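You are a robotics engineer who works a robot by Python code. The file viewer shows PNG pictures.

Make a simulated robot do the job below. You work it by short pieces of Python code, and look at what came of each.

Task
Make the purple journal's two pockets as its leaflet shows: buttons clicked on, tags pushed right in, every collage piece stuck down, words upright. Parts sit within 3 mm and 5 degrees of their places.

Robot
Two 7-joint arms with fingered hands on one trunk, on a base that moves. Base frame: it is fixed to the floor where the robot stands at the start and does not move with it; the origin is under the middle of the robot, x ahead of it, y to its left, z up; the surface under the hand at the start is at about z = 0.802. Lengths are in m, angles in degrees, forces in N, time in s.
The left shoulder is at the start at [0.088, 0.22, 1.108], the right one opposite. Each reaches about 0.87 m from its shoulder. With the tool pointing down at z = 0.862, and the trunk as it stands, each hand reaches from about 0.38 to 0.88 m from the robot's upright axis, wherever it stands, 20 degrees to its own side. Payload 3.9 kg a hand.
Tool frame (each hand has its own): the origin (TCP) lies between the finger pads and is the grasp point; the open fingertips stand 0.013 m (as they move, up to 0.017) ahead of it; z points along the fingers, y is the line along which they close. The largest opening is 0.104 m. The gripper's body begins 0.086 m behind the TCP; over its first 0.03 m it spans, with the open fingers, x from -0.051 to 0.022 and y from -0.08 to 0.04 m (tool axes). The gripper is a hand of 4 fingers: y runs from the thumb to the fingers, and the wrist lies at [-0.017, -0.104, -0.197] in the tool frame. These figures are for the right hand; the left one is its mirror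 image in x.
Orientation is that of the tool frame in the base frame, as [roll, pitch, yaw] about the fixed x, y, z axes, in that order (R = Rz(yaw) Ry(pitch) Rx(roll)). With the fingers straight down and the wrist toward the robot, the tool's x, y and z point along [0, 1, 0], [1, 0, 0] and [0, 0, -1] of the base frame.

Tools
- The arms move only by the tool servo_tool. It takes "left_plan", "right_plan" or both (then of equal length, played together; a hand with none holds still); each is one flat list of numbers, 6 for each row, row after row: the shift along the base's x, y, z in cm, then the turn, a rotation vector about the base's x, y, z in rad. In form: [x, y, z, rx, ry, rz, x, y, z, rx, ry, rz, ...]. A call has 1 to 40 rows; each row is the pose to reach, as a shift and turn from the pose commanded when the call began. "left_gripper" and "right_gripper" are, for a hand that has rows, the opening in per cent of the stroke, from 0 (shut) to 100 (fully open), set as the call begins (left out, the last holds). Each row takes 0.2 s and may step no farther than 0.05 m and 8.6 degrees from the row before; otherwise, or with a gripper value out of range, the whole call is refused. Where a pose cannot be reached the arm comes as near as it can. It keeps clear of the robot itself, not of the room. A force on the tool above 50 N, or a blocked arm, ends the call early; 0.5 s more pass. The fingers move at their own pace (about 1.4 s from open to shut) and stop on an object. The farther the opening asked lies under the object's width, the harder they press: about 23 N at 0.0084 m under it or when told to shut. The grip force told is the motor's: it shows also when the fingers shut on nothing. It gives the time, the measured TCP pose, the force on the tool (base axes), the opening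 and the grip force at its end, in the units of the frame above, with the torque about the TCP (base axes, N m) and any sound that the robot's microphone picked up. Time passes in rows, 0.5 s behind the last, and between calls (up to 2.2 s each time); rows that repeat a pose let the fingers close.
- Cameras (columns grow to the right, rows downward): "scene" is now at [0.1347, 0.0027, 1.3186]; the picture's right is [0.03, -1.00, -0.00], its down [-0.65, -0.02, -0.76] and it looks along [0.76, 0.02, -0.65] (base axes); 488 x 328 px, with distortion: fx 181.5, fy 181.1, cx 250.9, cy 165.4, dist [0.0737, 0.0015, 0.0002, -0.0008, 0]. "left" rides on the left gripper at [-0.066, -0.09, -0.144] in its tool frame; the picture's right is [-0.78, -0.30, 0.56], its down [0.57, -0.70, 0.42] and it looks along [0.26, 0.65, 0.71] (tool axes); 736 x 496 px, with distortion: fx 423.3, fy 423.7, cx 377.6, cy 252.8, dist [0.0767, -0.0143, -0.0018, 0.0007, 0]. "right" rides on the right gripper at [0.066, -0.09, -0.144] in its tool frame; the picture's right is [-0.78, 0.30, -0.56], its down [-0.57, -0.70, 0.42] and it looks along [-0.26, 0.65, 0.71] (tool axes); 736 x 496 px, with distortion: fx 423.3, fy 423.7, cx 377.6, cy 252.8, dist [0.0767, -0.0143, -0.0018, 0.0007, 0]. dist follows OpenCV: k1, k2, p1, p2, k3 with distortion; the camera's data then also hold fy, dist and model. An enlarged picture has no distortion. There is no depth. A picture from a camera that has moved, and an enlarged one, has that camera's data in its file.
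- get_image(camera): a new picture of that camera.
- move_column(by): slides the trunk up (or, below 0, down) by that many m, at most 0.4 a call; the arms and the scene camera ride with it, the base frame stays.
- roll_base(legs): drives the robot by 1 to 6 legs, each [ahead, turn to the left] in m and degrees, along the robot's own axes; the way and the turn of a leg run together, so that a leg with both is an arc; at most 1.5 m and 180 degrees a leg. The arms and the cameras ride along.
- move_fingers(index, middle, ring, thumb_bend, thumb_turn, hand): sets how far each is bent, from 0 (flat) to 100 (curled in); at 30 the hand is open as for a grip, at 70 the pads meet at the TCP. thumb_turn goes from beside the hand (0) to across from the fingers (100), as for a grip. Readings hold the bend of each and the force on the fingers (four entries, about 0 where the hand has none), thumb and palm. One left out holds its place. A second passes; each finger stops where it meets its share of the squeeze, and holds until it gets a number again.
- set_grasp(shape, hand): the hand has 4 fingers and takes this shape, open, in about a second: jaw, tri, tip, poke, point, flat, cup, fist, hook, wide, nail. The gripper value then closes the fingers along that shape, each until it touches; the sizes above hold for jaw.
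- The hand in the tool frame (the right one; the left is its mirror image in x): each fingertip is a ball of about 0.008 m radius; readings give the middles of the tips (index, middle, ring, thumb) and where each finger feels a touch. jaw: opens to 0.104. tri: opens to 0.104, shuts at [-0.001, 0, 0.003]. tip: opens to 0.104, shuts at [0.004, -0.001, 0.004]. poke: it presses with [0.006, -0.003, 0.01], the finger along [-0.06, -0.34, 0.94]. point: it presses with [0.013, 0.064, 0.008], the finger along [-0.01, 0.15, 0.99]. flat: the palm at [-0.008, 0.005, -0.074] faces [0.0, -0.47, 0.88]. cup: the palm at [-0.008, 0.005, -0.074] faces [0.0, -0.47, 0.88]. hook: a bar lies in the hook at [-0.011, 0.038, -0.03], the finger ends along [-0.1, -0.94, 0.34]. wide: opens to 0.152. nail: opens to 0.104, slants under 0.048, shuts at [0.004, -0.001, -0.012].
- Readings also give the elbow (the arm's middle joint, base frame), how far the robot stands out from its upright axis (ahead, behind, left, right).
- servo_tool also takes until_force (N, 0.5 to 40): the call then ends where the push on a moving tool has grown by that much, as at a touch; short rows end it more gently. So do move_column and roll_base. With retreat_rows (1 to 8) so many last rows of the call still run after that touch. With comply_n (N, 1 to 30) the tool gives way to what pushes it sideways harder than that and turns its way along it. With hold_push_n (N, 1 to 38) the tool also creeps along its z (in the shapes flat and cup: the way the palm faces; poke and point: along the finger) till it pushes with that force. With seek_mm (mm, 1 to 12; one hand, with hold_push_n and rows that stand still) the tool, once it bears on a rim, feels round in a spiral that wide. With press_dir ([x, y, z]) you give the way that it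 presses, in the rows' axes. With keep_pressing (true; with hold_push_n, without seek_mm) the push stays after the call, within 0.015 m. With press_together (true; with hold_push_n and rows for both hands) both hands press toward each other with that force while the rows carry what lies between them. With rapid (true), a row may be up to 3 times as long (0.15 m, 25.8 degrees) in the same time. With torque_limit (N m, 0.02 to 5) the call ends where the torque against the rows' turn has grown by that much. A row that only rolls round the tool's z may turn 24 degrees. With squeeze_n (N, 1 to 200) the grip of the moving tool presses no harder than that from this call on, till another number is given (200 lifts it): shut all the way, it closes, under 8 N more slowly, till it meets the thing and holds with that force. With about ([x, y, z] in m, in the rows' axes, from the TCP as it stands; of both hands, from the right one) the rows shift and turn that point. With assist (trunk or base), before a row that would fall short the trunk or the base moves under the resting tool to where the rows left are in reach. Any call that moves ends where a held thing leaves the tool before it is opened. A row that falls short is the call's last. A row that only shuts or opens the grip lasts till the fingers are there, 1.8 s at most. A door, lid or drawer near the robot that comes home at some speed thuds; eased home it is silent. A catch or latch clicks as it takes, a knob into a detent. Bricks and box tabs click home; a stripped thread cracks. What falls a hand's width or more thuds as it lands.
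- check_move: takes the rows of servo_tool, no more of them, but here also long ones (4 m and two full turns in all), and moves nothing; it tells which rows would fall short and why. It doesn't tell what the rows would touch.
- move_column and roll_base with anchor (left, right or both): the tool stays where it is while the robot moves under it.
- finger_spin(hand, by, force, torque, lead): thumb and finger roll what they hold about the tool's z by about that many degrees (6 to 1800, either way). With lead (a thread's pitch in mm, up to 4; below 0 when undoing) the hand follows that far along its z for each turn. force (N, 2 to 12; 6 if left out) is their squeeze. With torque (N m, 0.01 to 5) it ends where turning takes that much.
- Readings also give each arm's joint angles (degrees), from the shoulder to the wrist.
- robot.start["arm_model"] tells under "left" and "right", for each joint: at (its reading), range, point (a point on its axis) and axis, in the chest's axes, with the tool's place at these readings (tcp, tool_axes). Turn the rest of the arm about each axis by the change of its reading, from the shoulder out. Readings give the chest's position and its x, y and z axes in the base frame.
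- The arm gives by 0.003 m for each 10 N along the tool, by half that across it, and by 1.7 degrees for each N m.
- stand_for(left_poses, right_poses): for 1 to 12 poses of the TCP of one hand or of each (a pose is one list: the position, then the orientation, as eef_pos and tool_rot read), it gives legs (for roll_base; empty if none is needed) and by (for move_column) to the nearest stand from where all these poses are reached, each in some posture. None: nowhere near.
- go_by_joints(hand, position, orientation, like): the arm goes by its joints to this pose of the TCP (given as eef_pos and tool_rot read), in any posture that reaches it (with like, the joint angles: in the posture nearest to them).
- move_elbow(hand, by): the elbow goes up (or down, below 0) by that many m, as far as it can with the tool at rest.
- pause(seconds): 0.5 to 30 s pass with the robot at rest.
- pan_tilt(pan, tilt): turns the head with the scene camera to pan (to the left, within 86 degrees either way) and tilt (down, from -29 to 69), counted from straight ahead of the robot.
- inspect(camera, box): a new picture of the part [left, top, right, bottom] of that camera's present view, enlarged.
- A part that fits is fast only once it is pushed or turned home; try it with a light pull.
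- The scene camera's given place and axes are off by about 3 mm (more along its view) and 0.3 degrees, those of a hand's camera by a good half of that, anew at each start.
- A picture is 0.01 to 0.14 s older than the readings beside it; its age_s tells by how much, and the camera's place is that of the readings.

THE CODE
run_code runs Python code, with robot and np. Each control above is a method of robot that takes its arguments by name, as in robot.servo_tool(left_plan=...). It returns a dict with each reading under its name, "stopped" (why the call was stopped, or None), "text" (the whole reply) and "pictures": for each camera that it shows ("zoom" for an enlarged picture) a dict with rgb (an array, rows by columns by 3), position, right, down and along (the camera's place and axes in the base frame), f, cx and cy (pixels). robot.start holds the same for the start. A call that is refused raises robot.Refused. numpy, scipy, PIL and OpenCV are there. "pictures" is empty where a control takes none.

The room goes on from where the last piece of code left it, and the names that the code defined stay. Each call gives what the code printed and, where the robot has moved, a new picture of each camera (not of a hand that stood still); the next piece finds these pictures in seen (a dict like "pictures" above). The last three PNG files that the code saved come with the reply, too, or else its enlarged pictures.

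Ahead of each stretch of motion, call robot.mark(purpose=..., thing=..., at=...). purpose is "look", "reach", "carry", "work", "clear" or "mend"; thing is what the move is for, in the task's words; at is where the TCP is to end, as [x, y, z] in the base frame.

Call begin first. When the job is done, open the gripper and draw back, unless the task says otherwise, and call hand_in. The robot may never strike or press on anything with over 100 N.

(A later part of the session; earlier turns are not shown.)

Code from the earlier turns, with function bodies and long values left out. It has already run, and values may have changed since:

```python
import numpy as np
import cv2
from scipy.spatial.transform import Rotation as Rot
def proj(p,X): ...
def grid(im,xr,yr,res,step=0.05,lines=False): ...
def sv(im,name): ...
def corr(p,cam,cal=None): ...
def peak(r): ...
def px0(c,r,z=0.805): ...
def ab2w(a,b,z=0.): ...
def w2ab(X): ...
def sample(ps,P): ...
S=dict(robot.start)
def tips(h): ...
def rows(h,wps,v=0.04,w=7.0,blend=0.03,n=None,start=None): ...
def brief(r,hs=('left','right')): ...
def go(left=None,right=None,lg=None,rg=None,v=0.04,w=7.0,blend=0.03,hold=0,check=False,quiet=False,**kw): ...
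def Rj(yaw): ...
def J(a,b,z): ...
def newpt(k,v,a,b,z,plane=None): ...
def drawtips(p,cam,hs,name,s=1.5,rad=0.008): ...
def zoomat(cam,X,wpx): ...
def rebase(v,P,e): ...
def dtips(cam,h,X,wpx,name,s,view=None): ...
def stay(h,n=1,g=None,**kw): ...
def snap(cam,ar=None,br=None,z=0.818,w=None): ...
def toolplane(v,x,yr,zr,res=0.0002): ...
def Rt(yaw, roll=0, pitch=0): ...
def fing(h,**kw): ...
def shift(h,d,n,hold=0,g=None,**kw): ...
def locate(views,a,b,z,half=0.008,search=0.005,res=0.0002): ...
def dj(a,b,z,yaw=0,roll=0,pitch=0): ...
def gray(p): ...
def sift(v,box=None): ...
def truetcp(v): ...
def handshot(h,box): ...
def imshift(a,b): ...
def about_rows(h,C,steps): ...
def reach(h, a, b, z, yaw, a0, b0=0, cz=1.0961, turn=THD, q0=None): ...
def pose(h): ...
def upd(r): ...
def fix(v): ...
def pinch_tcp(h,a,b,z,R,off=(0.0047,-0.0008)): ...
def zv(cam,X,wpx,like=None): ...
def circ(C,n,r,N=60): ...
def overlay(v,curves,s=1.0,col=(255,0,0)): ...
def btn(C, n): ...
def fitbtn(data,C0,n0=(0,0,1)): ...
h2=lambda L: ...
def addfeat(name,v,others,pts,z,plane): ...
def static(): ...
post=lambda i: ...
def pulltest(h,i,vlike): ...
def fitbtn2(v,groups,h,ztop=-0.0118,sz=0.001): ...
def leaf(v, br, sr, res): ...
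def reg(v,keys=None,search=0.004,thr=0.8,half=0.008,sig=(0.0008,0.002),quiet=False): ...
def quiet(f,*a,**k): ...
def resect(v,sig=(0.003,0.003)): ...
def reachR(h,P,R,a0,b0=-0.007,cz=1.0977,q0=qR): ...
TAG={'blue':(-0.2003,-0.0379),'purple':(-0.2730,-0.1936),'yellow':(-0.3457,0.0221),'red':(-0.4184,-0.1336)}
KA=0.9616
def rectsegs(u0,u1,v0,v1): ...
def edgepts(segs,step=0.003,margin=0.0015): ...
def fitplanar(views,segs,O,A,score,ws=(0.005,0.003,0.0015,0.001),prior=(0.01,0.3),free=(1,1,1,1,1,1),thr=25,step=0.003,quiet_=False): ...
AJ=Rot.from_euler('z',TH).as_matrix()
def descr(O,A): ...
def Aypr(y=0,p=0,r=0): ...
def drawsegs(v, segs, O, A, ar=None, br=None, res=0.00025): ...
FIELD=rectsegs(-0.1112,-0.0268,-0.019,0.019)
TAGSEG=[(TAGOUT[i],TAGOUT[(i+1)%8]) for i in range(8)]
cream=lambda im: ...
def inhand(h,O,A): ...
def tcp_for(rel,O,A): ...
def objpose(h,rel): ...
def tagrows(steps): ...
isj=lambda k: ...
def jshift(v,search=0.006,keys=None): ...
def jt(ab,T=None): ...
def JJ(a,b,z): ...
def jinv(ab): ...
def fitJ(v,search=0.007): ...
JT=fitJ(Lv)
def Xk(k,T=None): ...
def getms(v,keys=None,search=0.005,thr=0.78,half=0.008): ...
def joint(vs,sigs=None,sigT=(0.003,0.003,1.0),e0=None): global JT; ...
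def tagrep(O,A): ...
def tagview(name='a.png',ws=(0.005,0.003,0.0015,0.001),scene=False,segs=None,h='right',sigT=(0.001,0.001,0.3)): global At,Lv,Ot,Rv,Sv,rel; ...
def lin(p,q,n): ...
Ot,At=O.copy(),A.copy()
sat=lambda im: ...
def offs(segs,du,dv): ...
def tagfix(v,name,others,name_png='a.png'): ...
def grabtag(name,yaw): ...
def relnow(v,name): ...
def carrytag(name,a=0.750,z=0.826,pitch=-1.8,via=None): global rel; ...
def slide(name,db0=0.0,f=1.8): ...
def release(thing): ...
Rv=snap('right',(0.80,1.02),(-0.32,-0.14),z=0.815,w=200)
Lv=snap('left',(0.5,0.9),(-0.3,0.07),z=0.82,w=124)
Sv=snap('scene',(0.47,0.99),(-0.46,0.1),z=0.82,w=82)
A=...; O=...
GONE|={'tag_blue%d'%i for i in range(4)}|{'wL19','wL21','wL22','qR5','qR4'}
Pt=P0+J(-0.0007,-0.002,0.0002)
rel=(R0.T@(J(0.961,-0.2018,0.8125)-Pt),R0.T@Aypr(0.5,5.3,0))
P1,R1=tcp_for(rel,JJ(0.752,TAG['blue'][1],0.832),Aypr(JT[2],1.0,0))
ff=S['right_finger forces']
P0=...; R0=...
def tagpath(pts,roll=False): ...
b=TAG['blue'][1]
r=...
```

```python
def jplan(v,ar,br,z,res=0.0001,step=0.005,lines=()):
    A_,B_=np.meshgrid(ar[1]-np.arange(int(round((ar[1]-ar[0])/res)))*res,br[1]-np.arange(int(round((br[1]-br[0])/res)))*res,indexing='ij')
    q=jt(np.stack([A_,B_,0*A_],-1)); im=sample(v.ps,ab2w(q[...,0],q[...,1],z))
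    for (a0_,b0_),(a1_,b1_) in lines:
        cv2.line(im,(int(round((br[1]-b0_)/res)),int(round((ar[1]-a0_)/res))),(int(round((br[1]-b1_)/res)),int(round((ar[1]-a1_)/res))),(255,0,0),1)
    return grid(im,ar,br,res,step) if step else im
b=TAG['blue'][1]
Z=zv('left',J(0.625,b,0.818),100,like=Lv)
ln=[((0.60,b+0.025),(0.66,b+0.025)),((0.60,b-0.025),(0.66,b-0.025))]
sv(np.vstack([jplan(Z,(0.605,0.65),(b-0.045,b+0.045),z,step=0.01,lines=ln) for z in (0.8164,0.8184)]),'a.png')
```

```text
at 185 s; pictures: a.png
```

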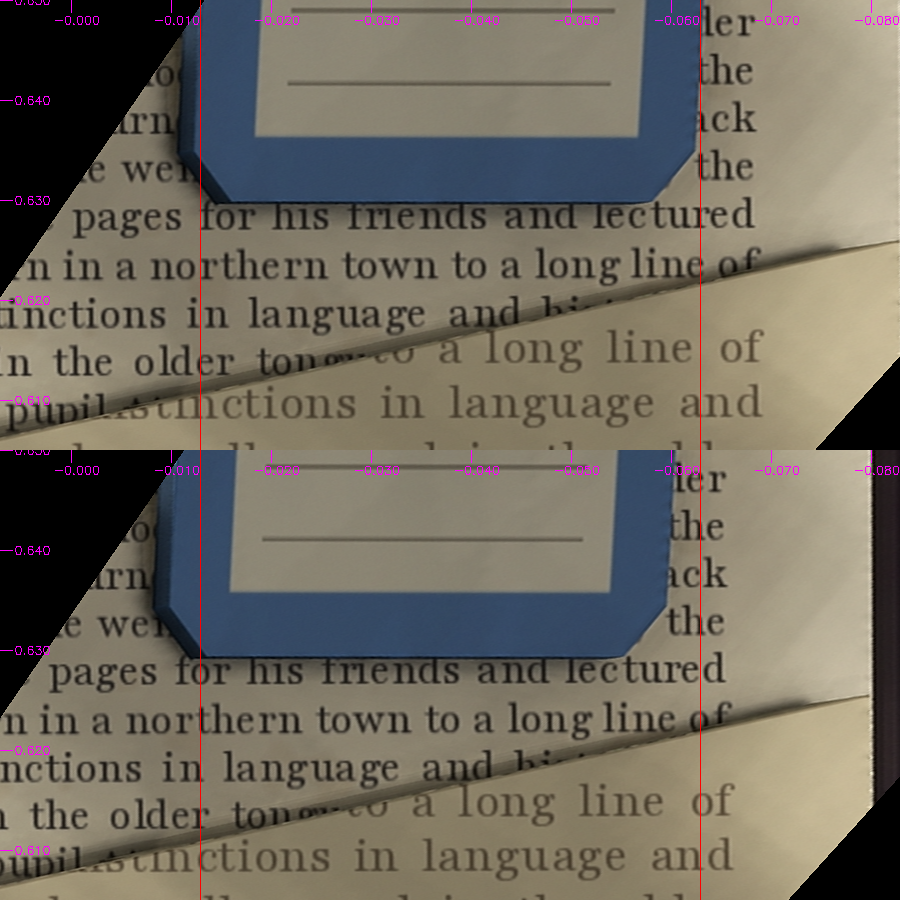

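```python
def slide(name,db0=0.0,f=1.8,xp=0.0):
    b=TAG[name][1]; y0,pp,r0=Rot.from_matrix(AJ.T@At).as_euler('ZYX',degrees=True); k=jinv(w2ab(Ot))
    ae=0.7345 if name in ('red','blue') else 0.7215
    p0=(k[0],k[1],k[2],y0-JT[2],pp); p1=(ae-0.002,b+db0,0.8209,0,-1.85); p2=(ae-0.022,b+db0,0.8198,0,-1.2); p3=(ae-0.045,b+db0,0.8191,0,-0.6)
    p4=(0.658,b+db0,0.8188,0,-0.35+xp); p5=(0.6528,b+db0,0.8188,0,-0.35+xp); p6=(0.6447,b+db0,0.8188,0,-0.35+xp)
    pts=lin(p0,p1,4)+lin(p1,p2,4)+lin(p2,p3,5)+lin(p3,p4,max(2,int(round((p3[0]-0.658)/0.005))))+lin(p4,p5,2)+lin(p5,p6,9)
    robot.mark(purpose='work',thing=name+' tag',at=list(pose('right')[0]+JJ(0.648,b,0.819)-Ot))
    r=upd(robot.servo_tool(right_plan=tagpath(pts),until_force=f)); brief(r,['right']); print(len(pts),'rows')
slide('blue',db0=0.0,xp=3.5)
def lookL(bc,name='a.png'):
    global Lv,Rv
    Le=Lv.extra.copy(); Lv=snap('left',(0.5,0.85),(-0.2,0.07),z=0.82,w=124); Lv.extra=Le.copy(); Rv=snap('right',(0.5,0.85),(-0.3,0.1),z=0.82,w=160)
    for v in (Rv,Lv): getms(v,search=0.005)
    joint([Rv,Lv],sigs=[(0.003,0.003),(0.0005,0.001)],e0=[np.zeros(6),Le],sigT=(0.001,0.001,0.3)); fix(Rv)
    ln=[]
    for n in TAG:
        ln+=[((0.6487+p[0],TAG[n][1]+p[1]),(0.6487+q[0],TAG[n][1]+q[1])) for p,q in TAGSEG[1:6]]
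    sv(np.vstack([jplan(v,(0.59,0.69),(bc-0.09,bc+0.09),0.818,res=0.0002,step=0.02,lines=ln) for v in (Lv,Rv)]),name)
lookL(-0.04)
```

```text
right ab [ 0.649  -0.0393  0.817 ] rot [178.7, 0.3, 90.6] F [0.1, 0.4, 0.2] gap 0.006 gf 4.9 ff [4.0, 0.0, 0.0, 0.0, 3.7, 0.0]
STOPPED: stopped in row 30 (right hand): the force on the tool changed by as much as was asked; the commanded pose now lies on the row's line, as far along as the tool got
  > right_touch: [[0.0023, 0.0028, -0.0052], -, -, [-0.0004, -0.0087, -0.008]]
  > right joints allow a turn about the tool's z of: [20.0, -270.0]
  > stopped in row 30 (right hand): the force on the tool changed by as much as was asked; the commanded pose now lies on the row's line, as far along as the tool got
30 rows
JT [-4.4   0.65] -0.48
  right n 7 nj 4 extra [0.4 1.7 0. ] [0.13 0.12 0.28] med 0.13 outl []
  left n 14 nj 6 extra [ 0.2 -2.2  1.4] [-0.08 -0.01 -0.04] med 0.15 outl []
right true [ 0.6481 -0.0404  0.8167] minus reading [-0.9 -1.1 -0.3]
at 192 s; pictures: scene, right, a.png
```

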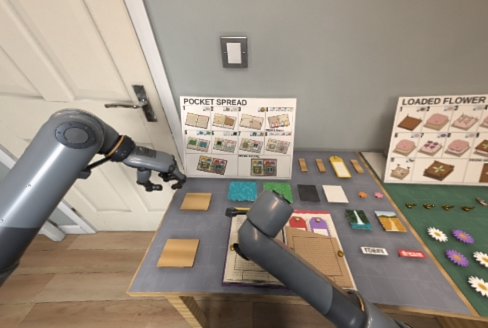

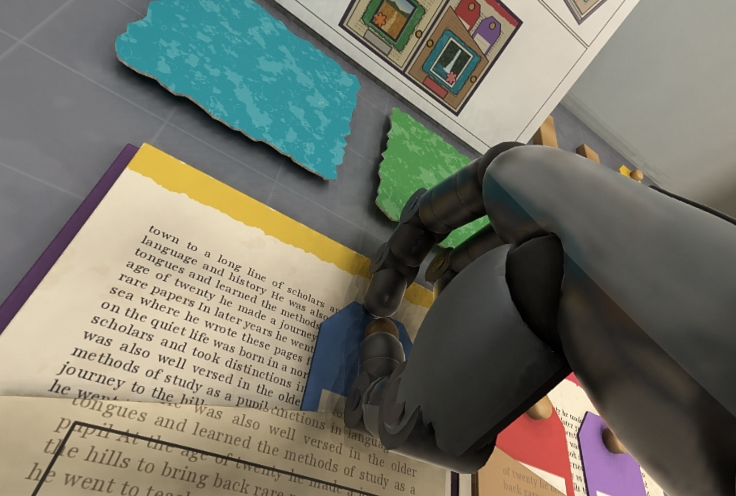

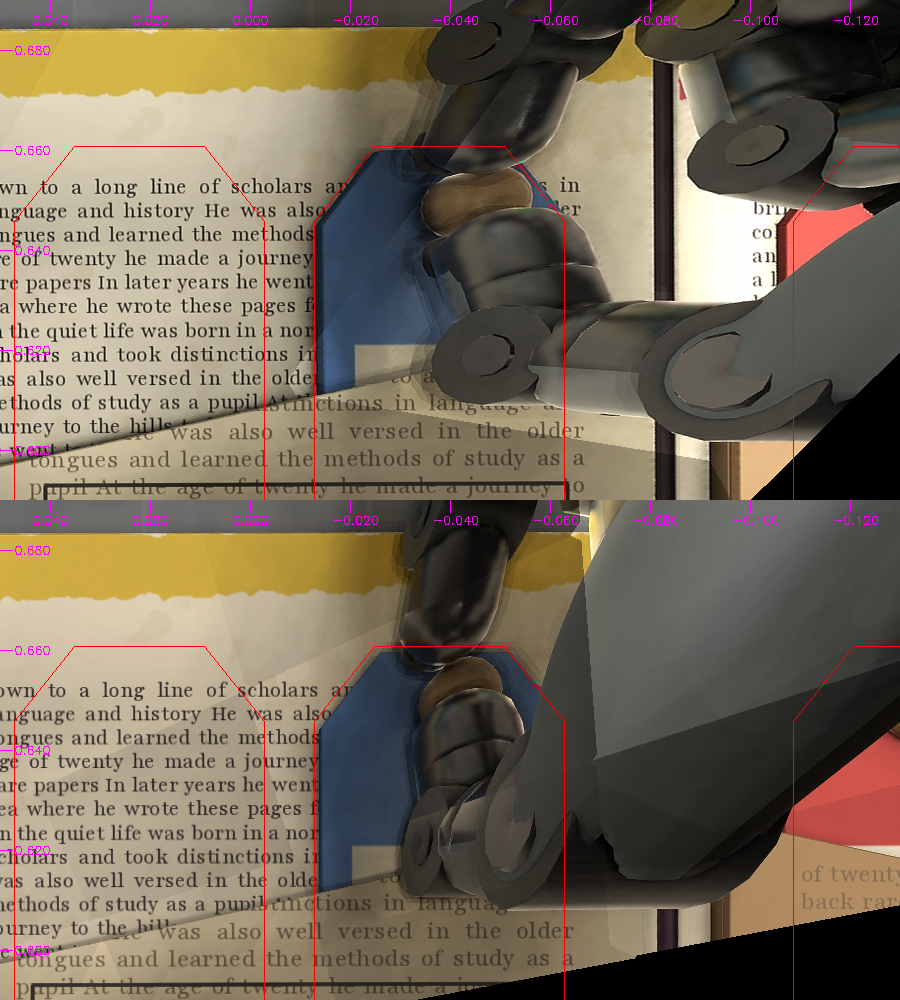

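```python
release('blue tag')
OFF=(0.004,-0.0036)
R=Rj(-18); tgt=pinch_tcp('right',KA,TAG['yellow'][0],0.828,R,OFF)
robot.mark(purpose='reach',thing='yellow tag',at=list(tgt+J(0.001,0.002,0)))
go(right=[(J(0.675,-0.08,0.862),Rj(-13)),(J(0.79,-0.26,0.862),R),(tgt+J(-0.035,0.015,0.024),R),(tgt+J(0.001,0.002,0),R)])
Rv=snap('right',(0.80,1.02),(-0.40,-0.17),z=0.815,w=200); tagfix(Rv,'yellow',[])
Le=Lv.extra.copy(); Lv=snap('left',(0.5,0.85),(-0.25,0.07),z=0.82,w=124); Lv.extra=Le.copy()
Sv=snap('scene',(0.47,0.81),(-0.3,0.1),z=0.82,w=70)
for v in (Lv,Sv): getms(v)
joint([Lv,Sv],sigs=[(0.0005,0.001),(0.002,0.002)],e0=[Le,np.zeros(6)],sigT=(0.0005,0.0005,0.1))
def tagl():
    ln=[]
    for n in TAG: ln+=[((0.648+p[0],TAG[n][1]+p[1]),(0.648+q[0],TAG[n][1]+q[1])) for p,q in TAGSEG[1:6]]
    return ln
sv(np.vstack([jplan(v,(0.59,0.69),(-0.24,0.06),0.8177,res=0.00025,step=0.02,lines=tagl()) for v in (Lv,Sv)]),'b.png')
```

```text
right ab [ 0.6473 -0.0384  0.8369] rot [178.7, 0.2, 90.6] F [-0.1, -0.6, -0.4] gap 0.0221 gf 0.1 ff [0.0, 0.0, 0.0, 0.0, 0.0, 0.0]
  > right joints allow a turn about the tool's z of: [10.0, -270.0]
right ab [ 0.9644 -0.3479  0.8291] rot [179.9, 0.1, 83.6] F [-0.1, 0.6, 0.7] gap 0.0221 gf 0.1 ff [0.0, 0.0, 0.0, 0.0, 0.0, 0.0]
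  > right joints allow a turn about the tool's z of: [40.0, -40.0]
edges [(65, 0.08)] at [ 0.9616 -0.3442  0.8144] yaw 0.09 pitch 0.16 roll -0.43
edges [(41, 0.03)] at [ 0.9617 -0.3447  0.8141] yaw 0.26 pitch 0.01 roll 0.61
true [ 0.9643 -0.3489  0.8298] minus reading [-0.1 -1.   0.7]
JT [-4.16  0.66] -0.33
  left n 16 nj 7 extra [ 0.2 -2.3  1.5] [-0.08  0.   -0.04] med 0.19 outl [('tag_yellow2', 1.9)]
  scene n 15 nj 4 extra [ 0.8  1.7 -1. ] [ 0.1  -0.11  0.01] med 0.15 outl [('qR1', 0.8), ('qR8', 0.7)]
at 197 s; pictures: scene, right, a.png, b.png
```

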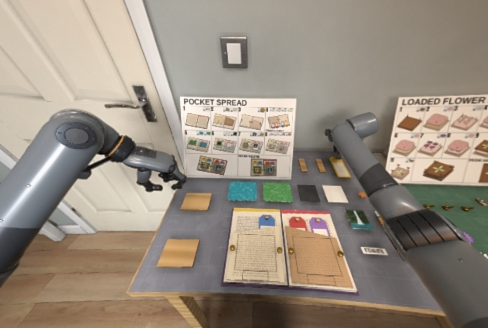

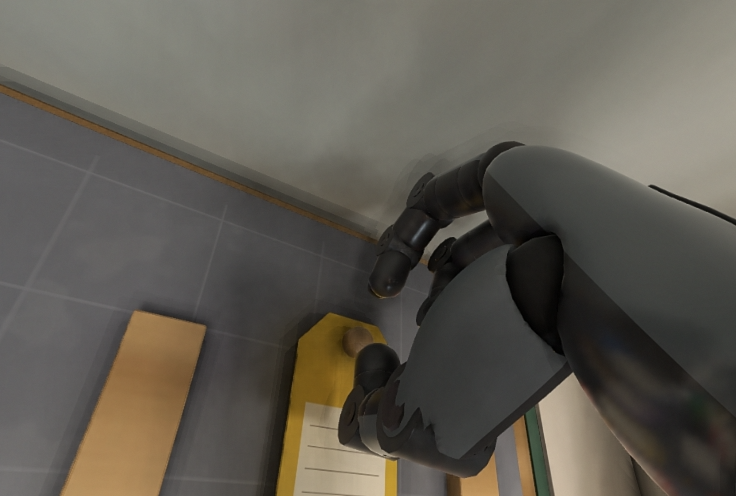

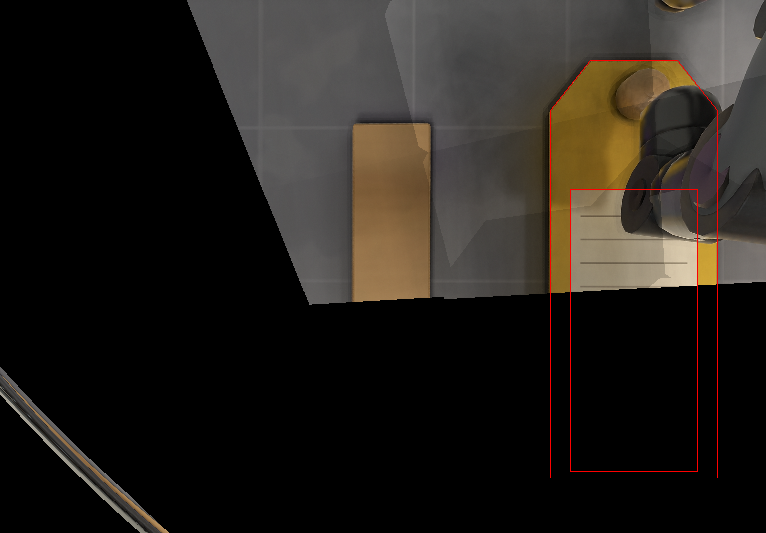

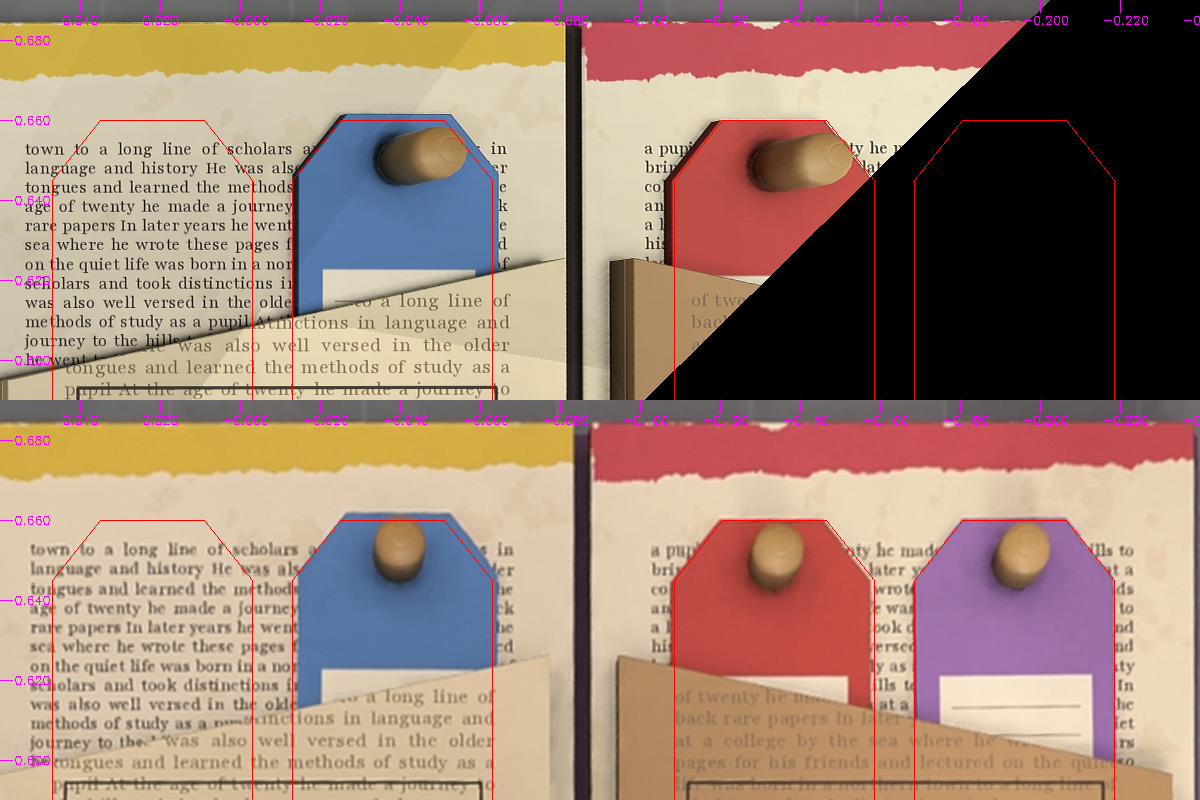

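```python
grabtag('yellow',-18)
GONE|={'tag_yellow%d'%i for i in range(4)}
Rv=snap('right',(0.80,1.02),(-0.40,-0.17),z=0.815,w=200); Rv.extra=np.zeros(6); rel=relnow(Rv,'yellow')
```

```text
right ab [ 0.9637 -0.3499  0.8088] rot [179.9, 0.1, 83.6] F [0.2, -0.2, 1.3] gap 0.022 gf 0.1 ff [0.1, 0.1, 0.1, 0.0, 0.6, 0.0]
STOPPED: stopped in row 8 (right hand): the force on the tool changed by as much as was asked; the commanded pose now lies on the row's line, as far along as the tool got
  > right_touch: [-, -, -, [0.0063, -0.0155, -0.0043]]
  > right joints allow a turn about the tool's z of: [40.0, -40.0]
  > stopped in row 8 (right hand): the force on the tool changed by as much as was asked; the commanded pose now lies on the row's line, as far along as the tool got
right ab [ 0.9638 -0.3499  0.8085] rot [179.9, 0.1, 83.6] F [-0.5, -0.1, 0.9] gap 0.008 gf 4.8 ff [4.1, 0.0, 0.1, 0.1, 4.4, 0.1]
  > right_touch: [[0.0055, 0.0035, -0.0107], -, -, [0.0031, -0.0079, -0.0109]]
  > right joints allow a turn about the tool's z of: [40.0, -40.0]
edges [(41, 0.04)] at [ 0.9593 -0.342   0.8184] yaw 1.83 pitch 4.45 roll -8.08
rel [ 0.0061 -0.0067 -0.01  ]
at 202 s; pictures: scene, right, a.png
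```

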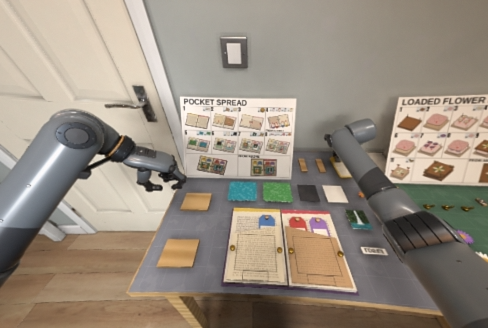

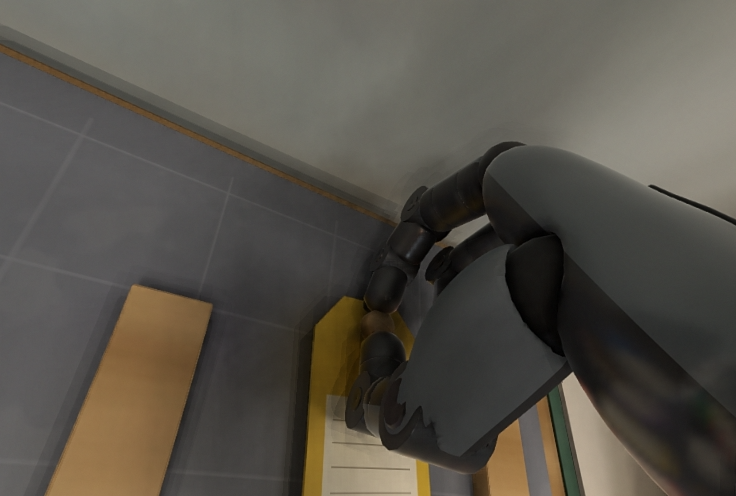

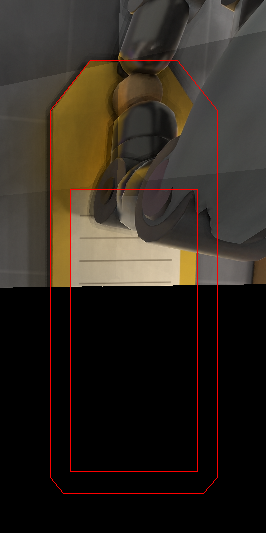

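```python
P0,R0=pose('right'); rel=(np.array([0.0045,-0.004,-0.003]),R0.T@Aypr(1.5))
P1,R1=tcp_for(rel,JJ(0.739,TAG['yellow'][1],0.828),Aypr(JT[2],-1.5,0))
robot.mark(purpose='carry',thing='yellow tag',at=list(P1))
r0=rows('right',[(P0+J(0,0,0.036),R0),(J(0.775,-0.21,0.848),R1),(P1+J(0.012,-0.015,0.022),R1),(P1,R1)],v=0.036,blend=0.03)
r0=np.vstack([[[0,0,0.1,0,0,0],[0,0,0.3,0,0,0]],r0[r0[:,2]+np.hypot(r0[:,0],r0[:,1])>0.5]])
r=upd(robot.servo_tool(right_plan=[float(round(x,5)) for x in r0.ravel()])); brief(r,['right'])
tagview(ws=(0.007,0.005,0.003,0.0015,0.001));
```

```text
right ab [0.7376 0.016  0.8278] rot [178.4, -0.6, 81.9] F [0.2, -0.8, 0.2] gap 0.0079 gf 5.0 ff [3.9, 0.0, 0.0, 0.1, 3.6, 0.1]
  > right_touch: [[0.0064, 0.0039, -0.0091], -, -, [0.0013, -0.0085, -0.0116]]
  > right joints allow a turn about the tool's z of: [20.0, -260.0]
JT [-4.32  0.91] -0.42
  right n 2 nj 2 extra [2.1 1.1 1.5] [-0.03  0.04  0.02] med 0.03 outl []
  left n 9 nj 1 extra [ 0.2 -2.2  1.5] [-0.1   0.03 -0.05] med 0.11 outl []
right true [0.7373 0.0131 0.8275] minus reading [-0.2 -2.9 -0.3]
expected at [0.735  0.0187 0.8304] yaw -0.25 pitch -1.64 roll 0.13
edges [(21, 0.13), (74, 0.03)] at [0.7351 0.0187 0.8304] yaw 2.72 pitch -2.54 roll -0.58
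knob(j) [0.7387 0.0189 0.8304] footL [0.6198 0.0334 0.8249] footR [ 0.6221 -0.0085  0.8253] rel [ 0.0045 -0.0039 -0.003 ]
at 206 s; pictures: scene, right, a.png
```

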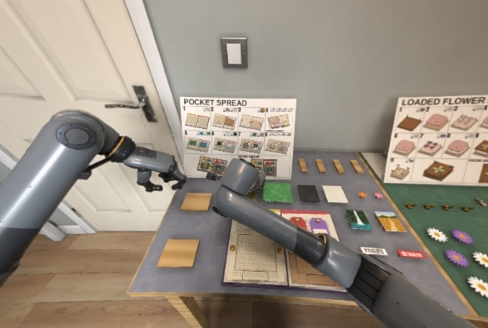

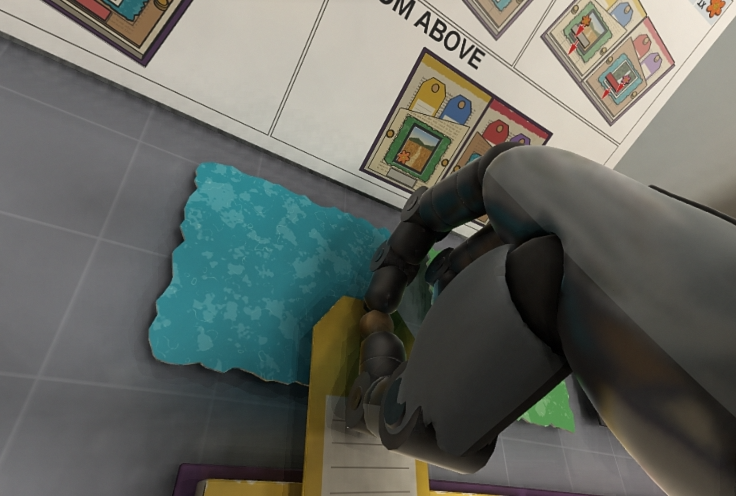

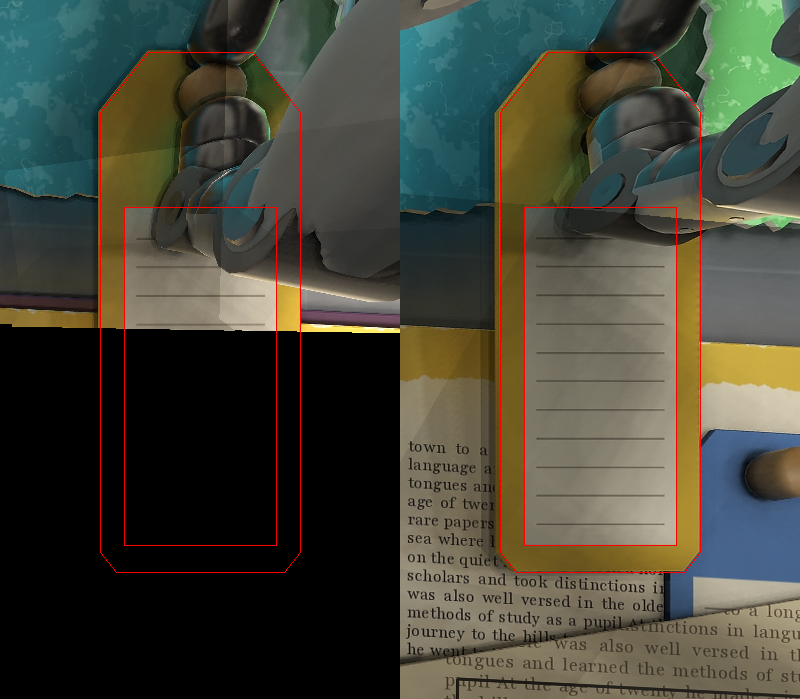

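```python
b=TAG['yellow'][1]
robot.mark(purpose='carry',thing='yellow tag',at=list(pose('right')[0]+J(-0.004,0.003,-0.009)))
r=upd(robot.servo_tool(right_plan=tagpath([(0.7385,b-0.002,0.8285,1.8,-2.3),(0.738,b-0.001,0.8255,0.4,-2.0),(0.737,b-0.0007,0.8233,0,-1.9),(0.736,b-0.0007,0.8220,0,-1.9),(0.735,b-0.0007,0.8212,0,-2.0)],roll=True))); brief(r,['right'])
tagview();
```

```text
right ab [0.735 0.018 0.817] rot [178.8, -0.4, 78.8] F [-0.4, -0.9, 0.4] gap 0.0079 gf 4.6 ff [3.9, 0.0, 0.0, 0.0, 3.8, 0.0]
  > right_touch: [[0.0061, 0.0042, -0.0095], -, -, [0.0013, -0.008, -0.012]]
  > right joints allow a turn about the tool's z of: [20.0, -260.0]
JT [-4.42  0.85] -0.46
  right n 2 nj 2 extra [2.3 0.6 0.7] [-0.02  0.04  0.02] med 0.03 outl []
  left n 10 nj 1 extra [ 0.2 -2.3  1.5] [-0.11  0.04 -0.05] med 0.1 outl []
right true [0.7347 0.0154 0.8176] minus reading [-0.3 -2.5  0.6]
expected at [0.7328 0.0211 0.8205] yaw -0.38 pitch -2.11 roll -0.61
edges [(20, 0.04), (72, 0.03)] at [0.7328 0.0211 0.8203] yaw 0.01 pitch -1.82 roll -0.40
knob(j) [0.7364 0.0215 0.8203] footL [0.6183 0.0416 0.8164] footR [ 6.186e-01 -4.000e-04  8.167e-01] rel [ 0.0045 -0.0039 -0.0028]
at 207 s; pictures: scene, right, a.png
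```

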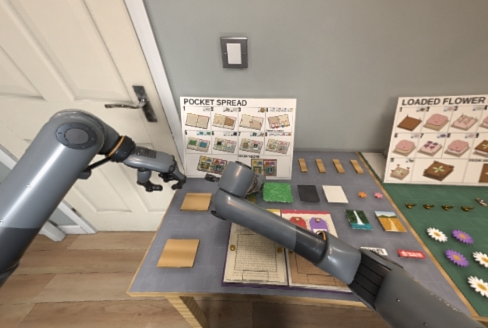

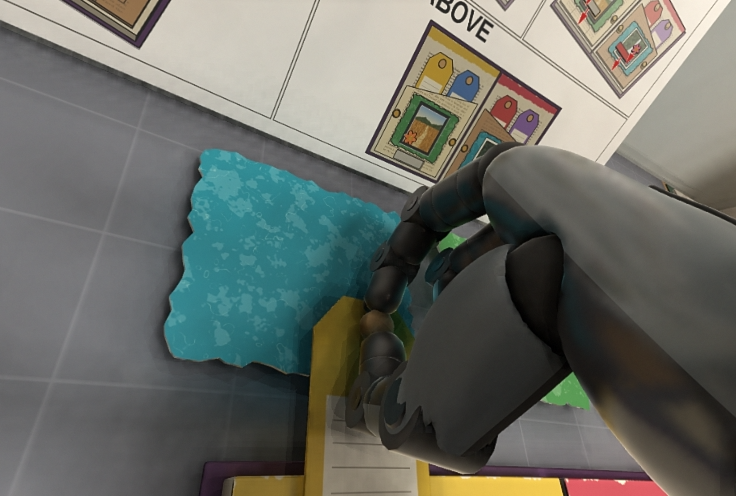

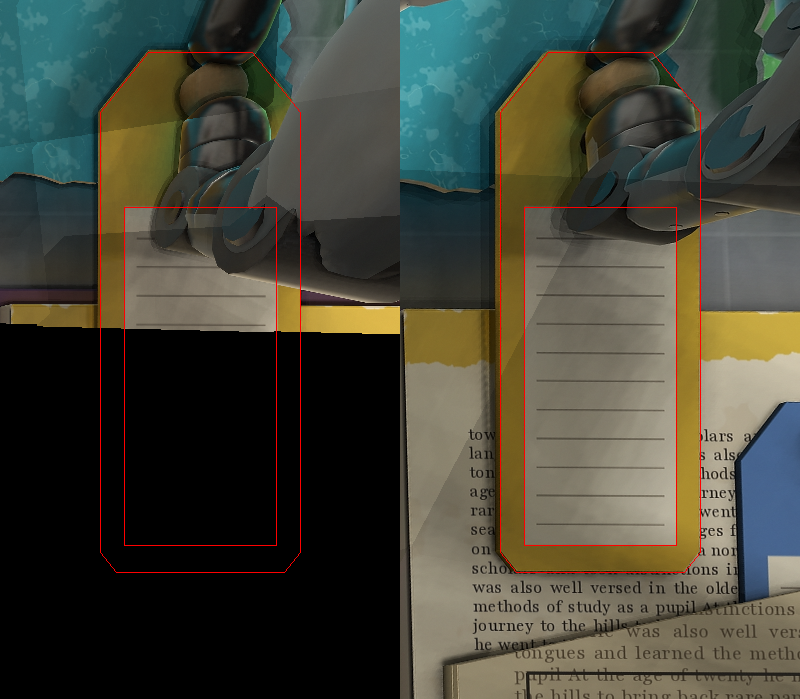

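```python
Ot=Ot+J(0,0.0011,0.001)
slide('yellow',db0=0.0,xp=0.5)
lookL(-0.01)
```

```text
right ab [0.6452 0.0189 0.8136] rot [-179.1, 0.1, 78.4] F [0.9, 0.7, 0.4] gap 0.0079 gf 4.7 ff [4.6, 0.0, 0.0, 0.0, 3.8, 0.0]
STOPPED: stopped in row 28 (right hand): the force on the tool changed by as much as was asked; the commanded pose now lies on the row's line, as far along as the tool got
  > right_touch: [[0.0062, 0.0044, -0.0089], -, -, [0.0019, -0.0072, -0.0121]]
  > right joints allow a turn about the tool's z of: [0.0, -280.0]
  > stopped in row 28 (right hand): the force on the tool changed by as much as was asked; the commanded pose now lies on the row's line, as far along as the tool got
28 rows
JT [-4.42  0.64] -0.45
  right n 4 nj 4 extra [ 2.9 -0.   1.6] [-0.06 -0.02  0.14] med 0.07 outl []
  left n 14 nj 6 extra [ 0.2 -2.3  1.4] [-0.09  0.01 -0.05] med 0.16 outl []
right true [0.6457 0.0158 0.8139] minus reading [ 0.5 -3.1  0.3]
at 214 s; pictures: scene, right, a.png
```

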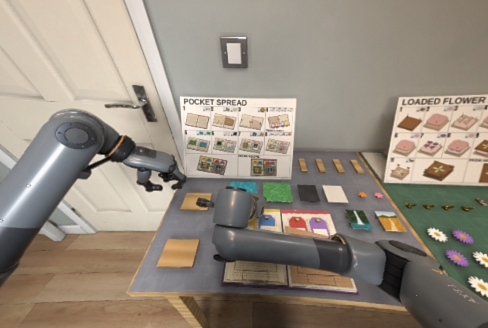

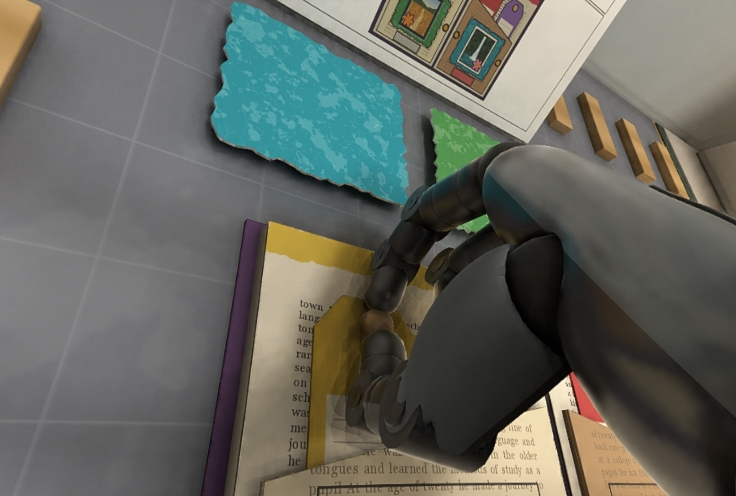

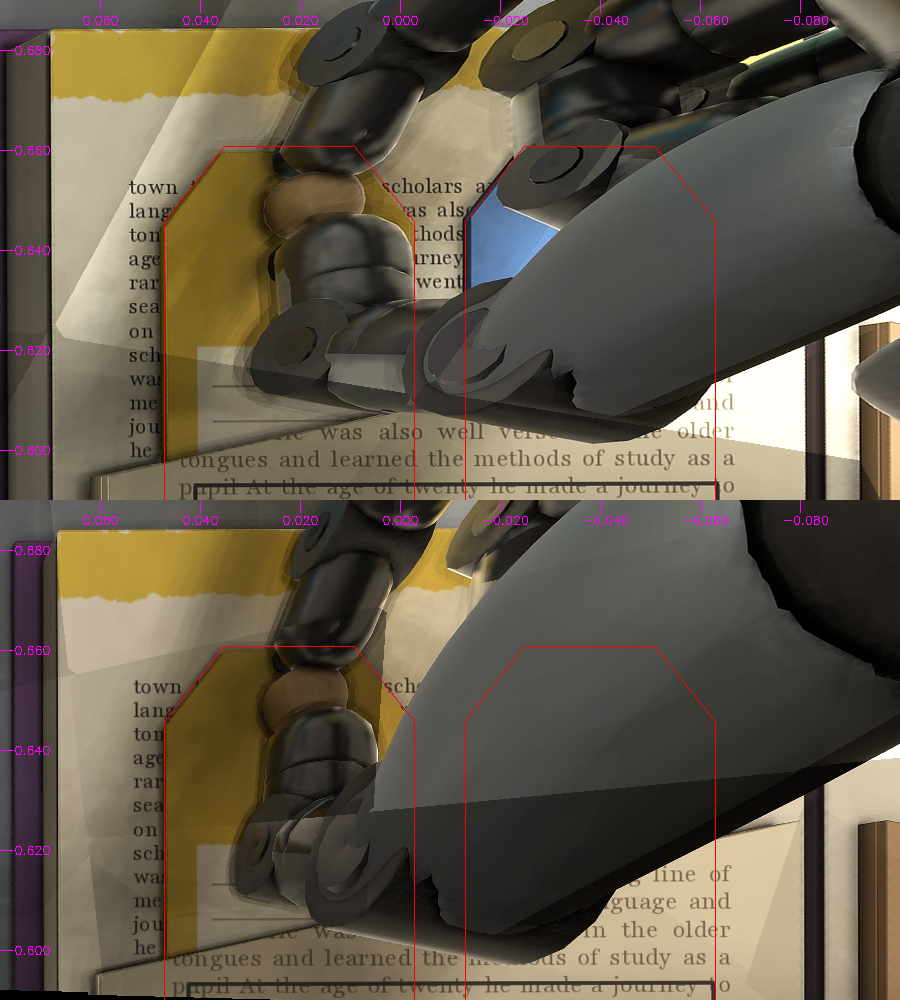

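```python
release('yellow tag')
print(S['right_fingertips'])
ti=np.array(S['right_fingertips'][0])
R=Rt(-20,0,10); B=JJ(0.6690,-0.0400,0.8275); tgt=B-R@ti+J(0,0.0025,-0.0003)   # reading stands about 2.5 mm left of the truth here
robot.mark(purpose='reach',thing='blue tag',at=list(tgt))
go(right=[(tgt+J(0,0,0.02),R),(tgt+J(0,0,0.008),R)],v=0.025,blend=0.012)
lookL(-0.01); print(np.round(jinv(w2ab(tips('right')[0])),4),np.round(jinv(w2ab(tips('right')[3])),4))
```

```text
right ab [0.6454 0.0181 0.8355] rot [-179.2, 0.1, 78.3] F [-0.7, -0.5, -0.5] gap 0.0214 gf 0.0 ff [0.0, 0.1, 0.0, 0.0, 0.0, 0.1]
  > right joints allow a turn about the tool's z of: [50.0, -280.0]
[[0.0093, 0.0172, -0.0121], [-0.0105, -0.0036, -0.0465], [-0.0292, -0.0078, -0.0542], [0.0001, -0.0203, -0.0127]]
right ab [ 0.6437 -0.0379  0.827 ] rot [-170.1, 0.0, 82.0] F [-0.4, 0.2, 0.6] gap 0.0214 gf 0.0 ff [0.0, 0.0, 0.0, 0.0, 0.1, 0.0]
  > right joints allow a turn about the tool's z of: [60.0, -270.0]
JT [-4.36  0.67] -0.39
  right n 3 nj 3 extra [ 3.7  0.3 -0.1] [-0.08 -0.02  0.15] med 0.04 outl []
  left n 14 nj 6 extra [ 0.3 -2.2  1.2] [-0.08 -0.01 -0.05] med 0.16 outl []
right true [ 0.6436 -0.0411  0.8287] minus reading [-0.2 -3.1  1.7]
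[ 0.6687 -0.0389  0.8377] [ 0.6309 -0.0352  0.8447]
at 217 s; pictures: scene, right, a.png
```

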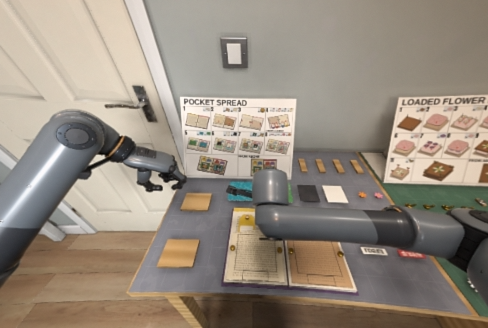

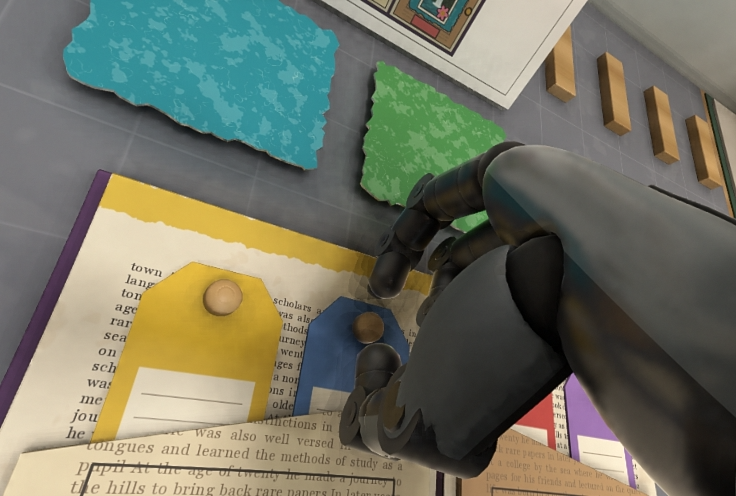

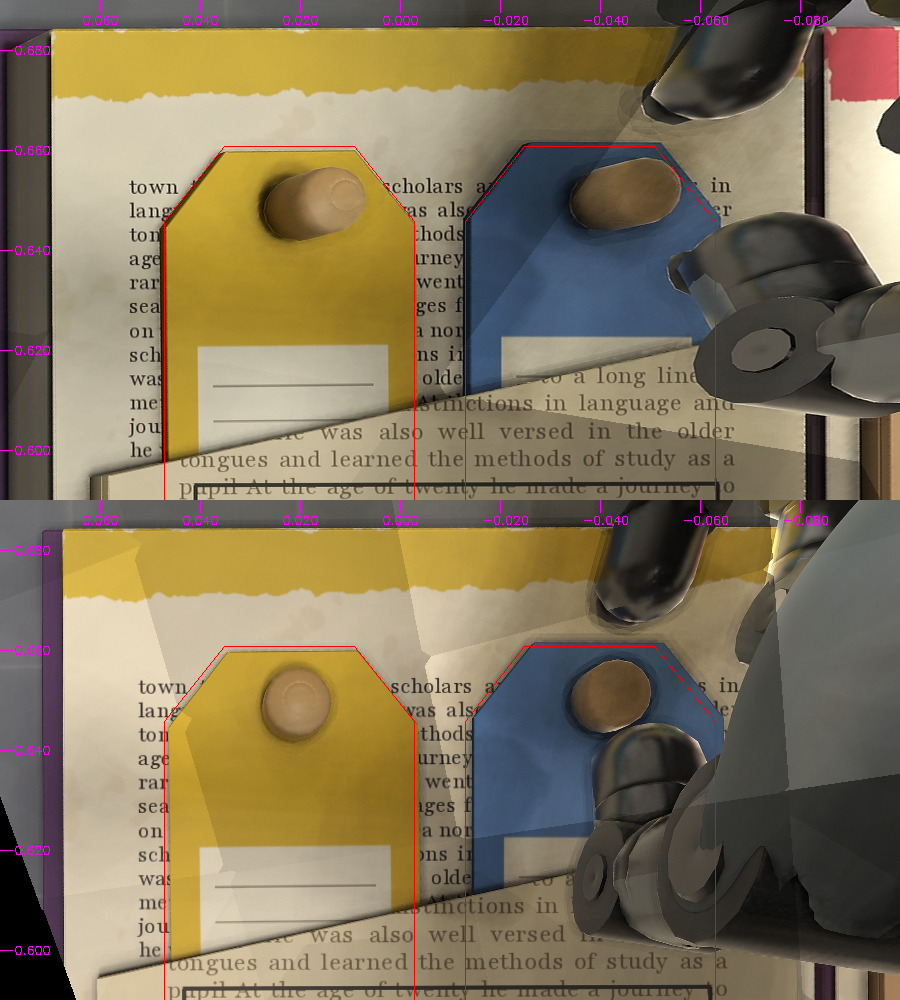

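```python
st=[(0,-0.0005,-0.005),(0,-0.001,-0.0085),(-0.0015,-0.001,-0.0095),(-0.003,-0.001,-0.0095)]+[(-0.003-0.0008*i,-0.001,-0.0095) for i in range(1,9)]
e=np.array(st[-1]); st+=[tuple(e+[0.003,0,0.001]),tuple(e+[0.005,0,0.012]),tuple(e+[0.005,0,0.03])]
robot.mark(purpose='work',thing='blue tag',at=list(pose('right')[0]+J(-0.007,-0.001,-0.0095)))
r=upd(robot.servo_tool(right_plan=[float(round(x,5)) for s in st for x in list(J(*s)*100)+[0,0,0]],until_force=1.6,retreat_rows=3)); brief(r,['right'])
lookL(-0.01)
```

```text
right ab [ 0.6412 -0.0421  0.847 ] rot [-170.1, 0.0, 82.0] F [-0.2, 0.2, -0.1] gap 0.0228 gf 0.0 ff [0.1, 0.0, 0.0, 0.0, 0.0, 0.1]
  > right joints allow a turn about the tool's z of: [60.0, -270.0]
  > a touch in row 12; it went on from row 13
JT [-4.45  0.67] -0.43
  right n 4 nj 4 extra [ 2.8 -0.4  0.2] [-0.02  0.01  0.13] med 0.09 outl []
  left n 14 nj 6 extra [ 0.3 -2.3  1.2] [-0.08 -0.02 -0.04] med 0.16 outl []
right true [ 0.6419 -0.0445  0.8483] minus reading [ 0.7 -2.4  1.3]
at 221 s; pictures: scene, right, a.png
```

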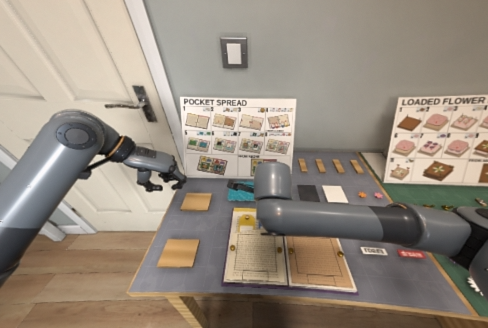

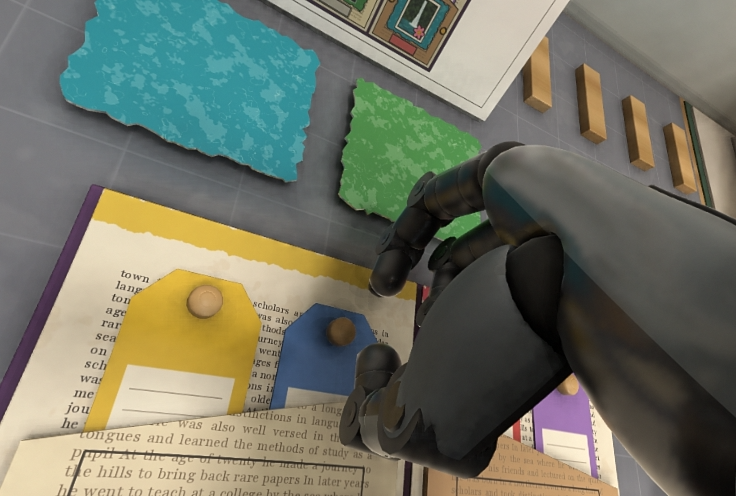

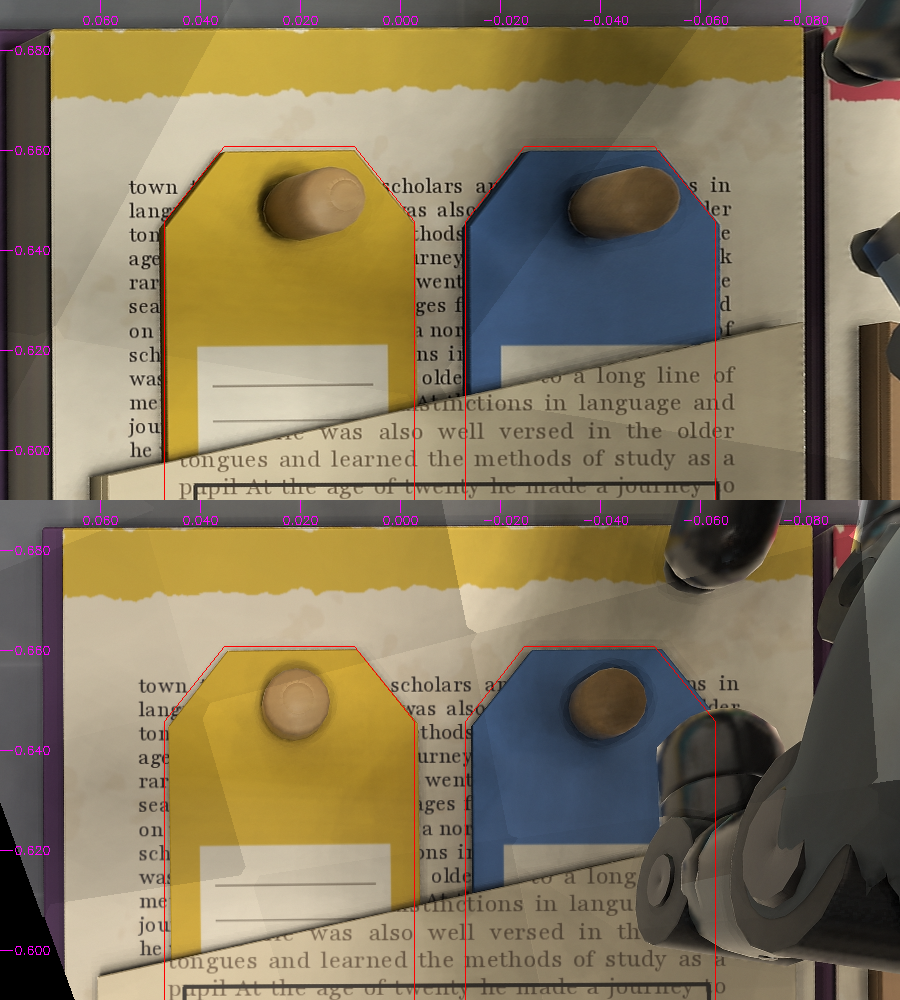

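```python
Le=Lv.extra.copy(); LP=snap('left',(0.46,0.70),(-0.12,0.08),z=0.82,w=124); LP.extra=Le.copy()
bc=-0.0079
def rectl(a,b,ha,hb): c=[(a-ha,b-hb),(a+ha,b-hb),(a+ha,b+hb),(a-ha,b+hb)]; return [(c[i],c[(i+1)%4]) for i in range(4)]
sv(jplan(LP,(0.465,0.63),(-0.09,0.075),0.8206,res=0.00015,step=0.02,lines=rectl(0.547,bc,0.046,0.052)+rectl(0.490,bc,0.00825,0.030)),'a.png')
# what the left camera would see from other places
p=robot.get_image(camera='left')['pictures']['left']
ims=[]
for d in ((-0.15,0,0),(-0.11,-0.07,0)):
    im=p['rgb'].copy(); pc=corr(p,'left')
    for bc_ in (-0.0079,-0.1634):
        for (a0_,b0_),(a1_,b1_) in rectl(0.547,bc_,0.046,0.052)+rectl(0.490,bc_,0.00825,0.030):
            u=proj(pc,J(a0_,b0_,0.82)-J(*d)); w=proj(pc,J(a1_,b1_,0.82)-J(*d)); cv2.line(im,(int(u[0]),int(u[1])),(int(w[0]),int(w[1])),(255,0,0),2)
    ims.append(im)
sv(np.vstack(ims),'b.png'); print(S['robot x, y, heading'],np.round(w2ab(pose('left')[0]),4))
```

```text
[0.1781, 0.0305, 12.0] [0.6608 0.2438 0.9279]
at 221 s; pictures: a.png, b.png
```

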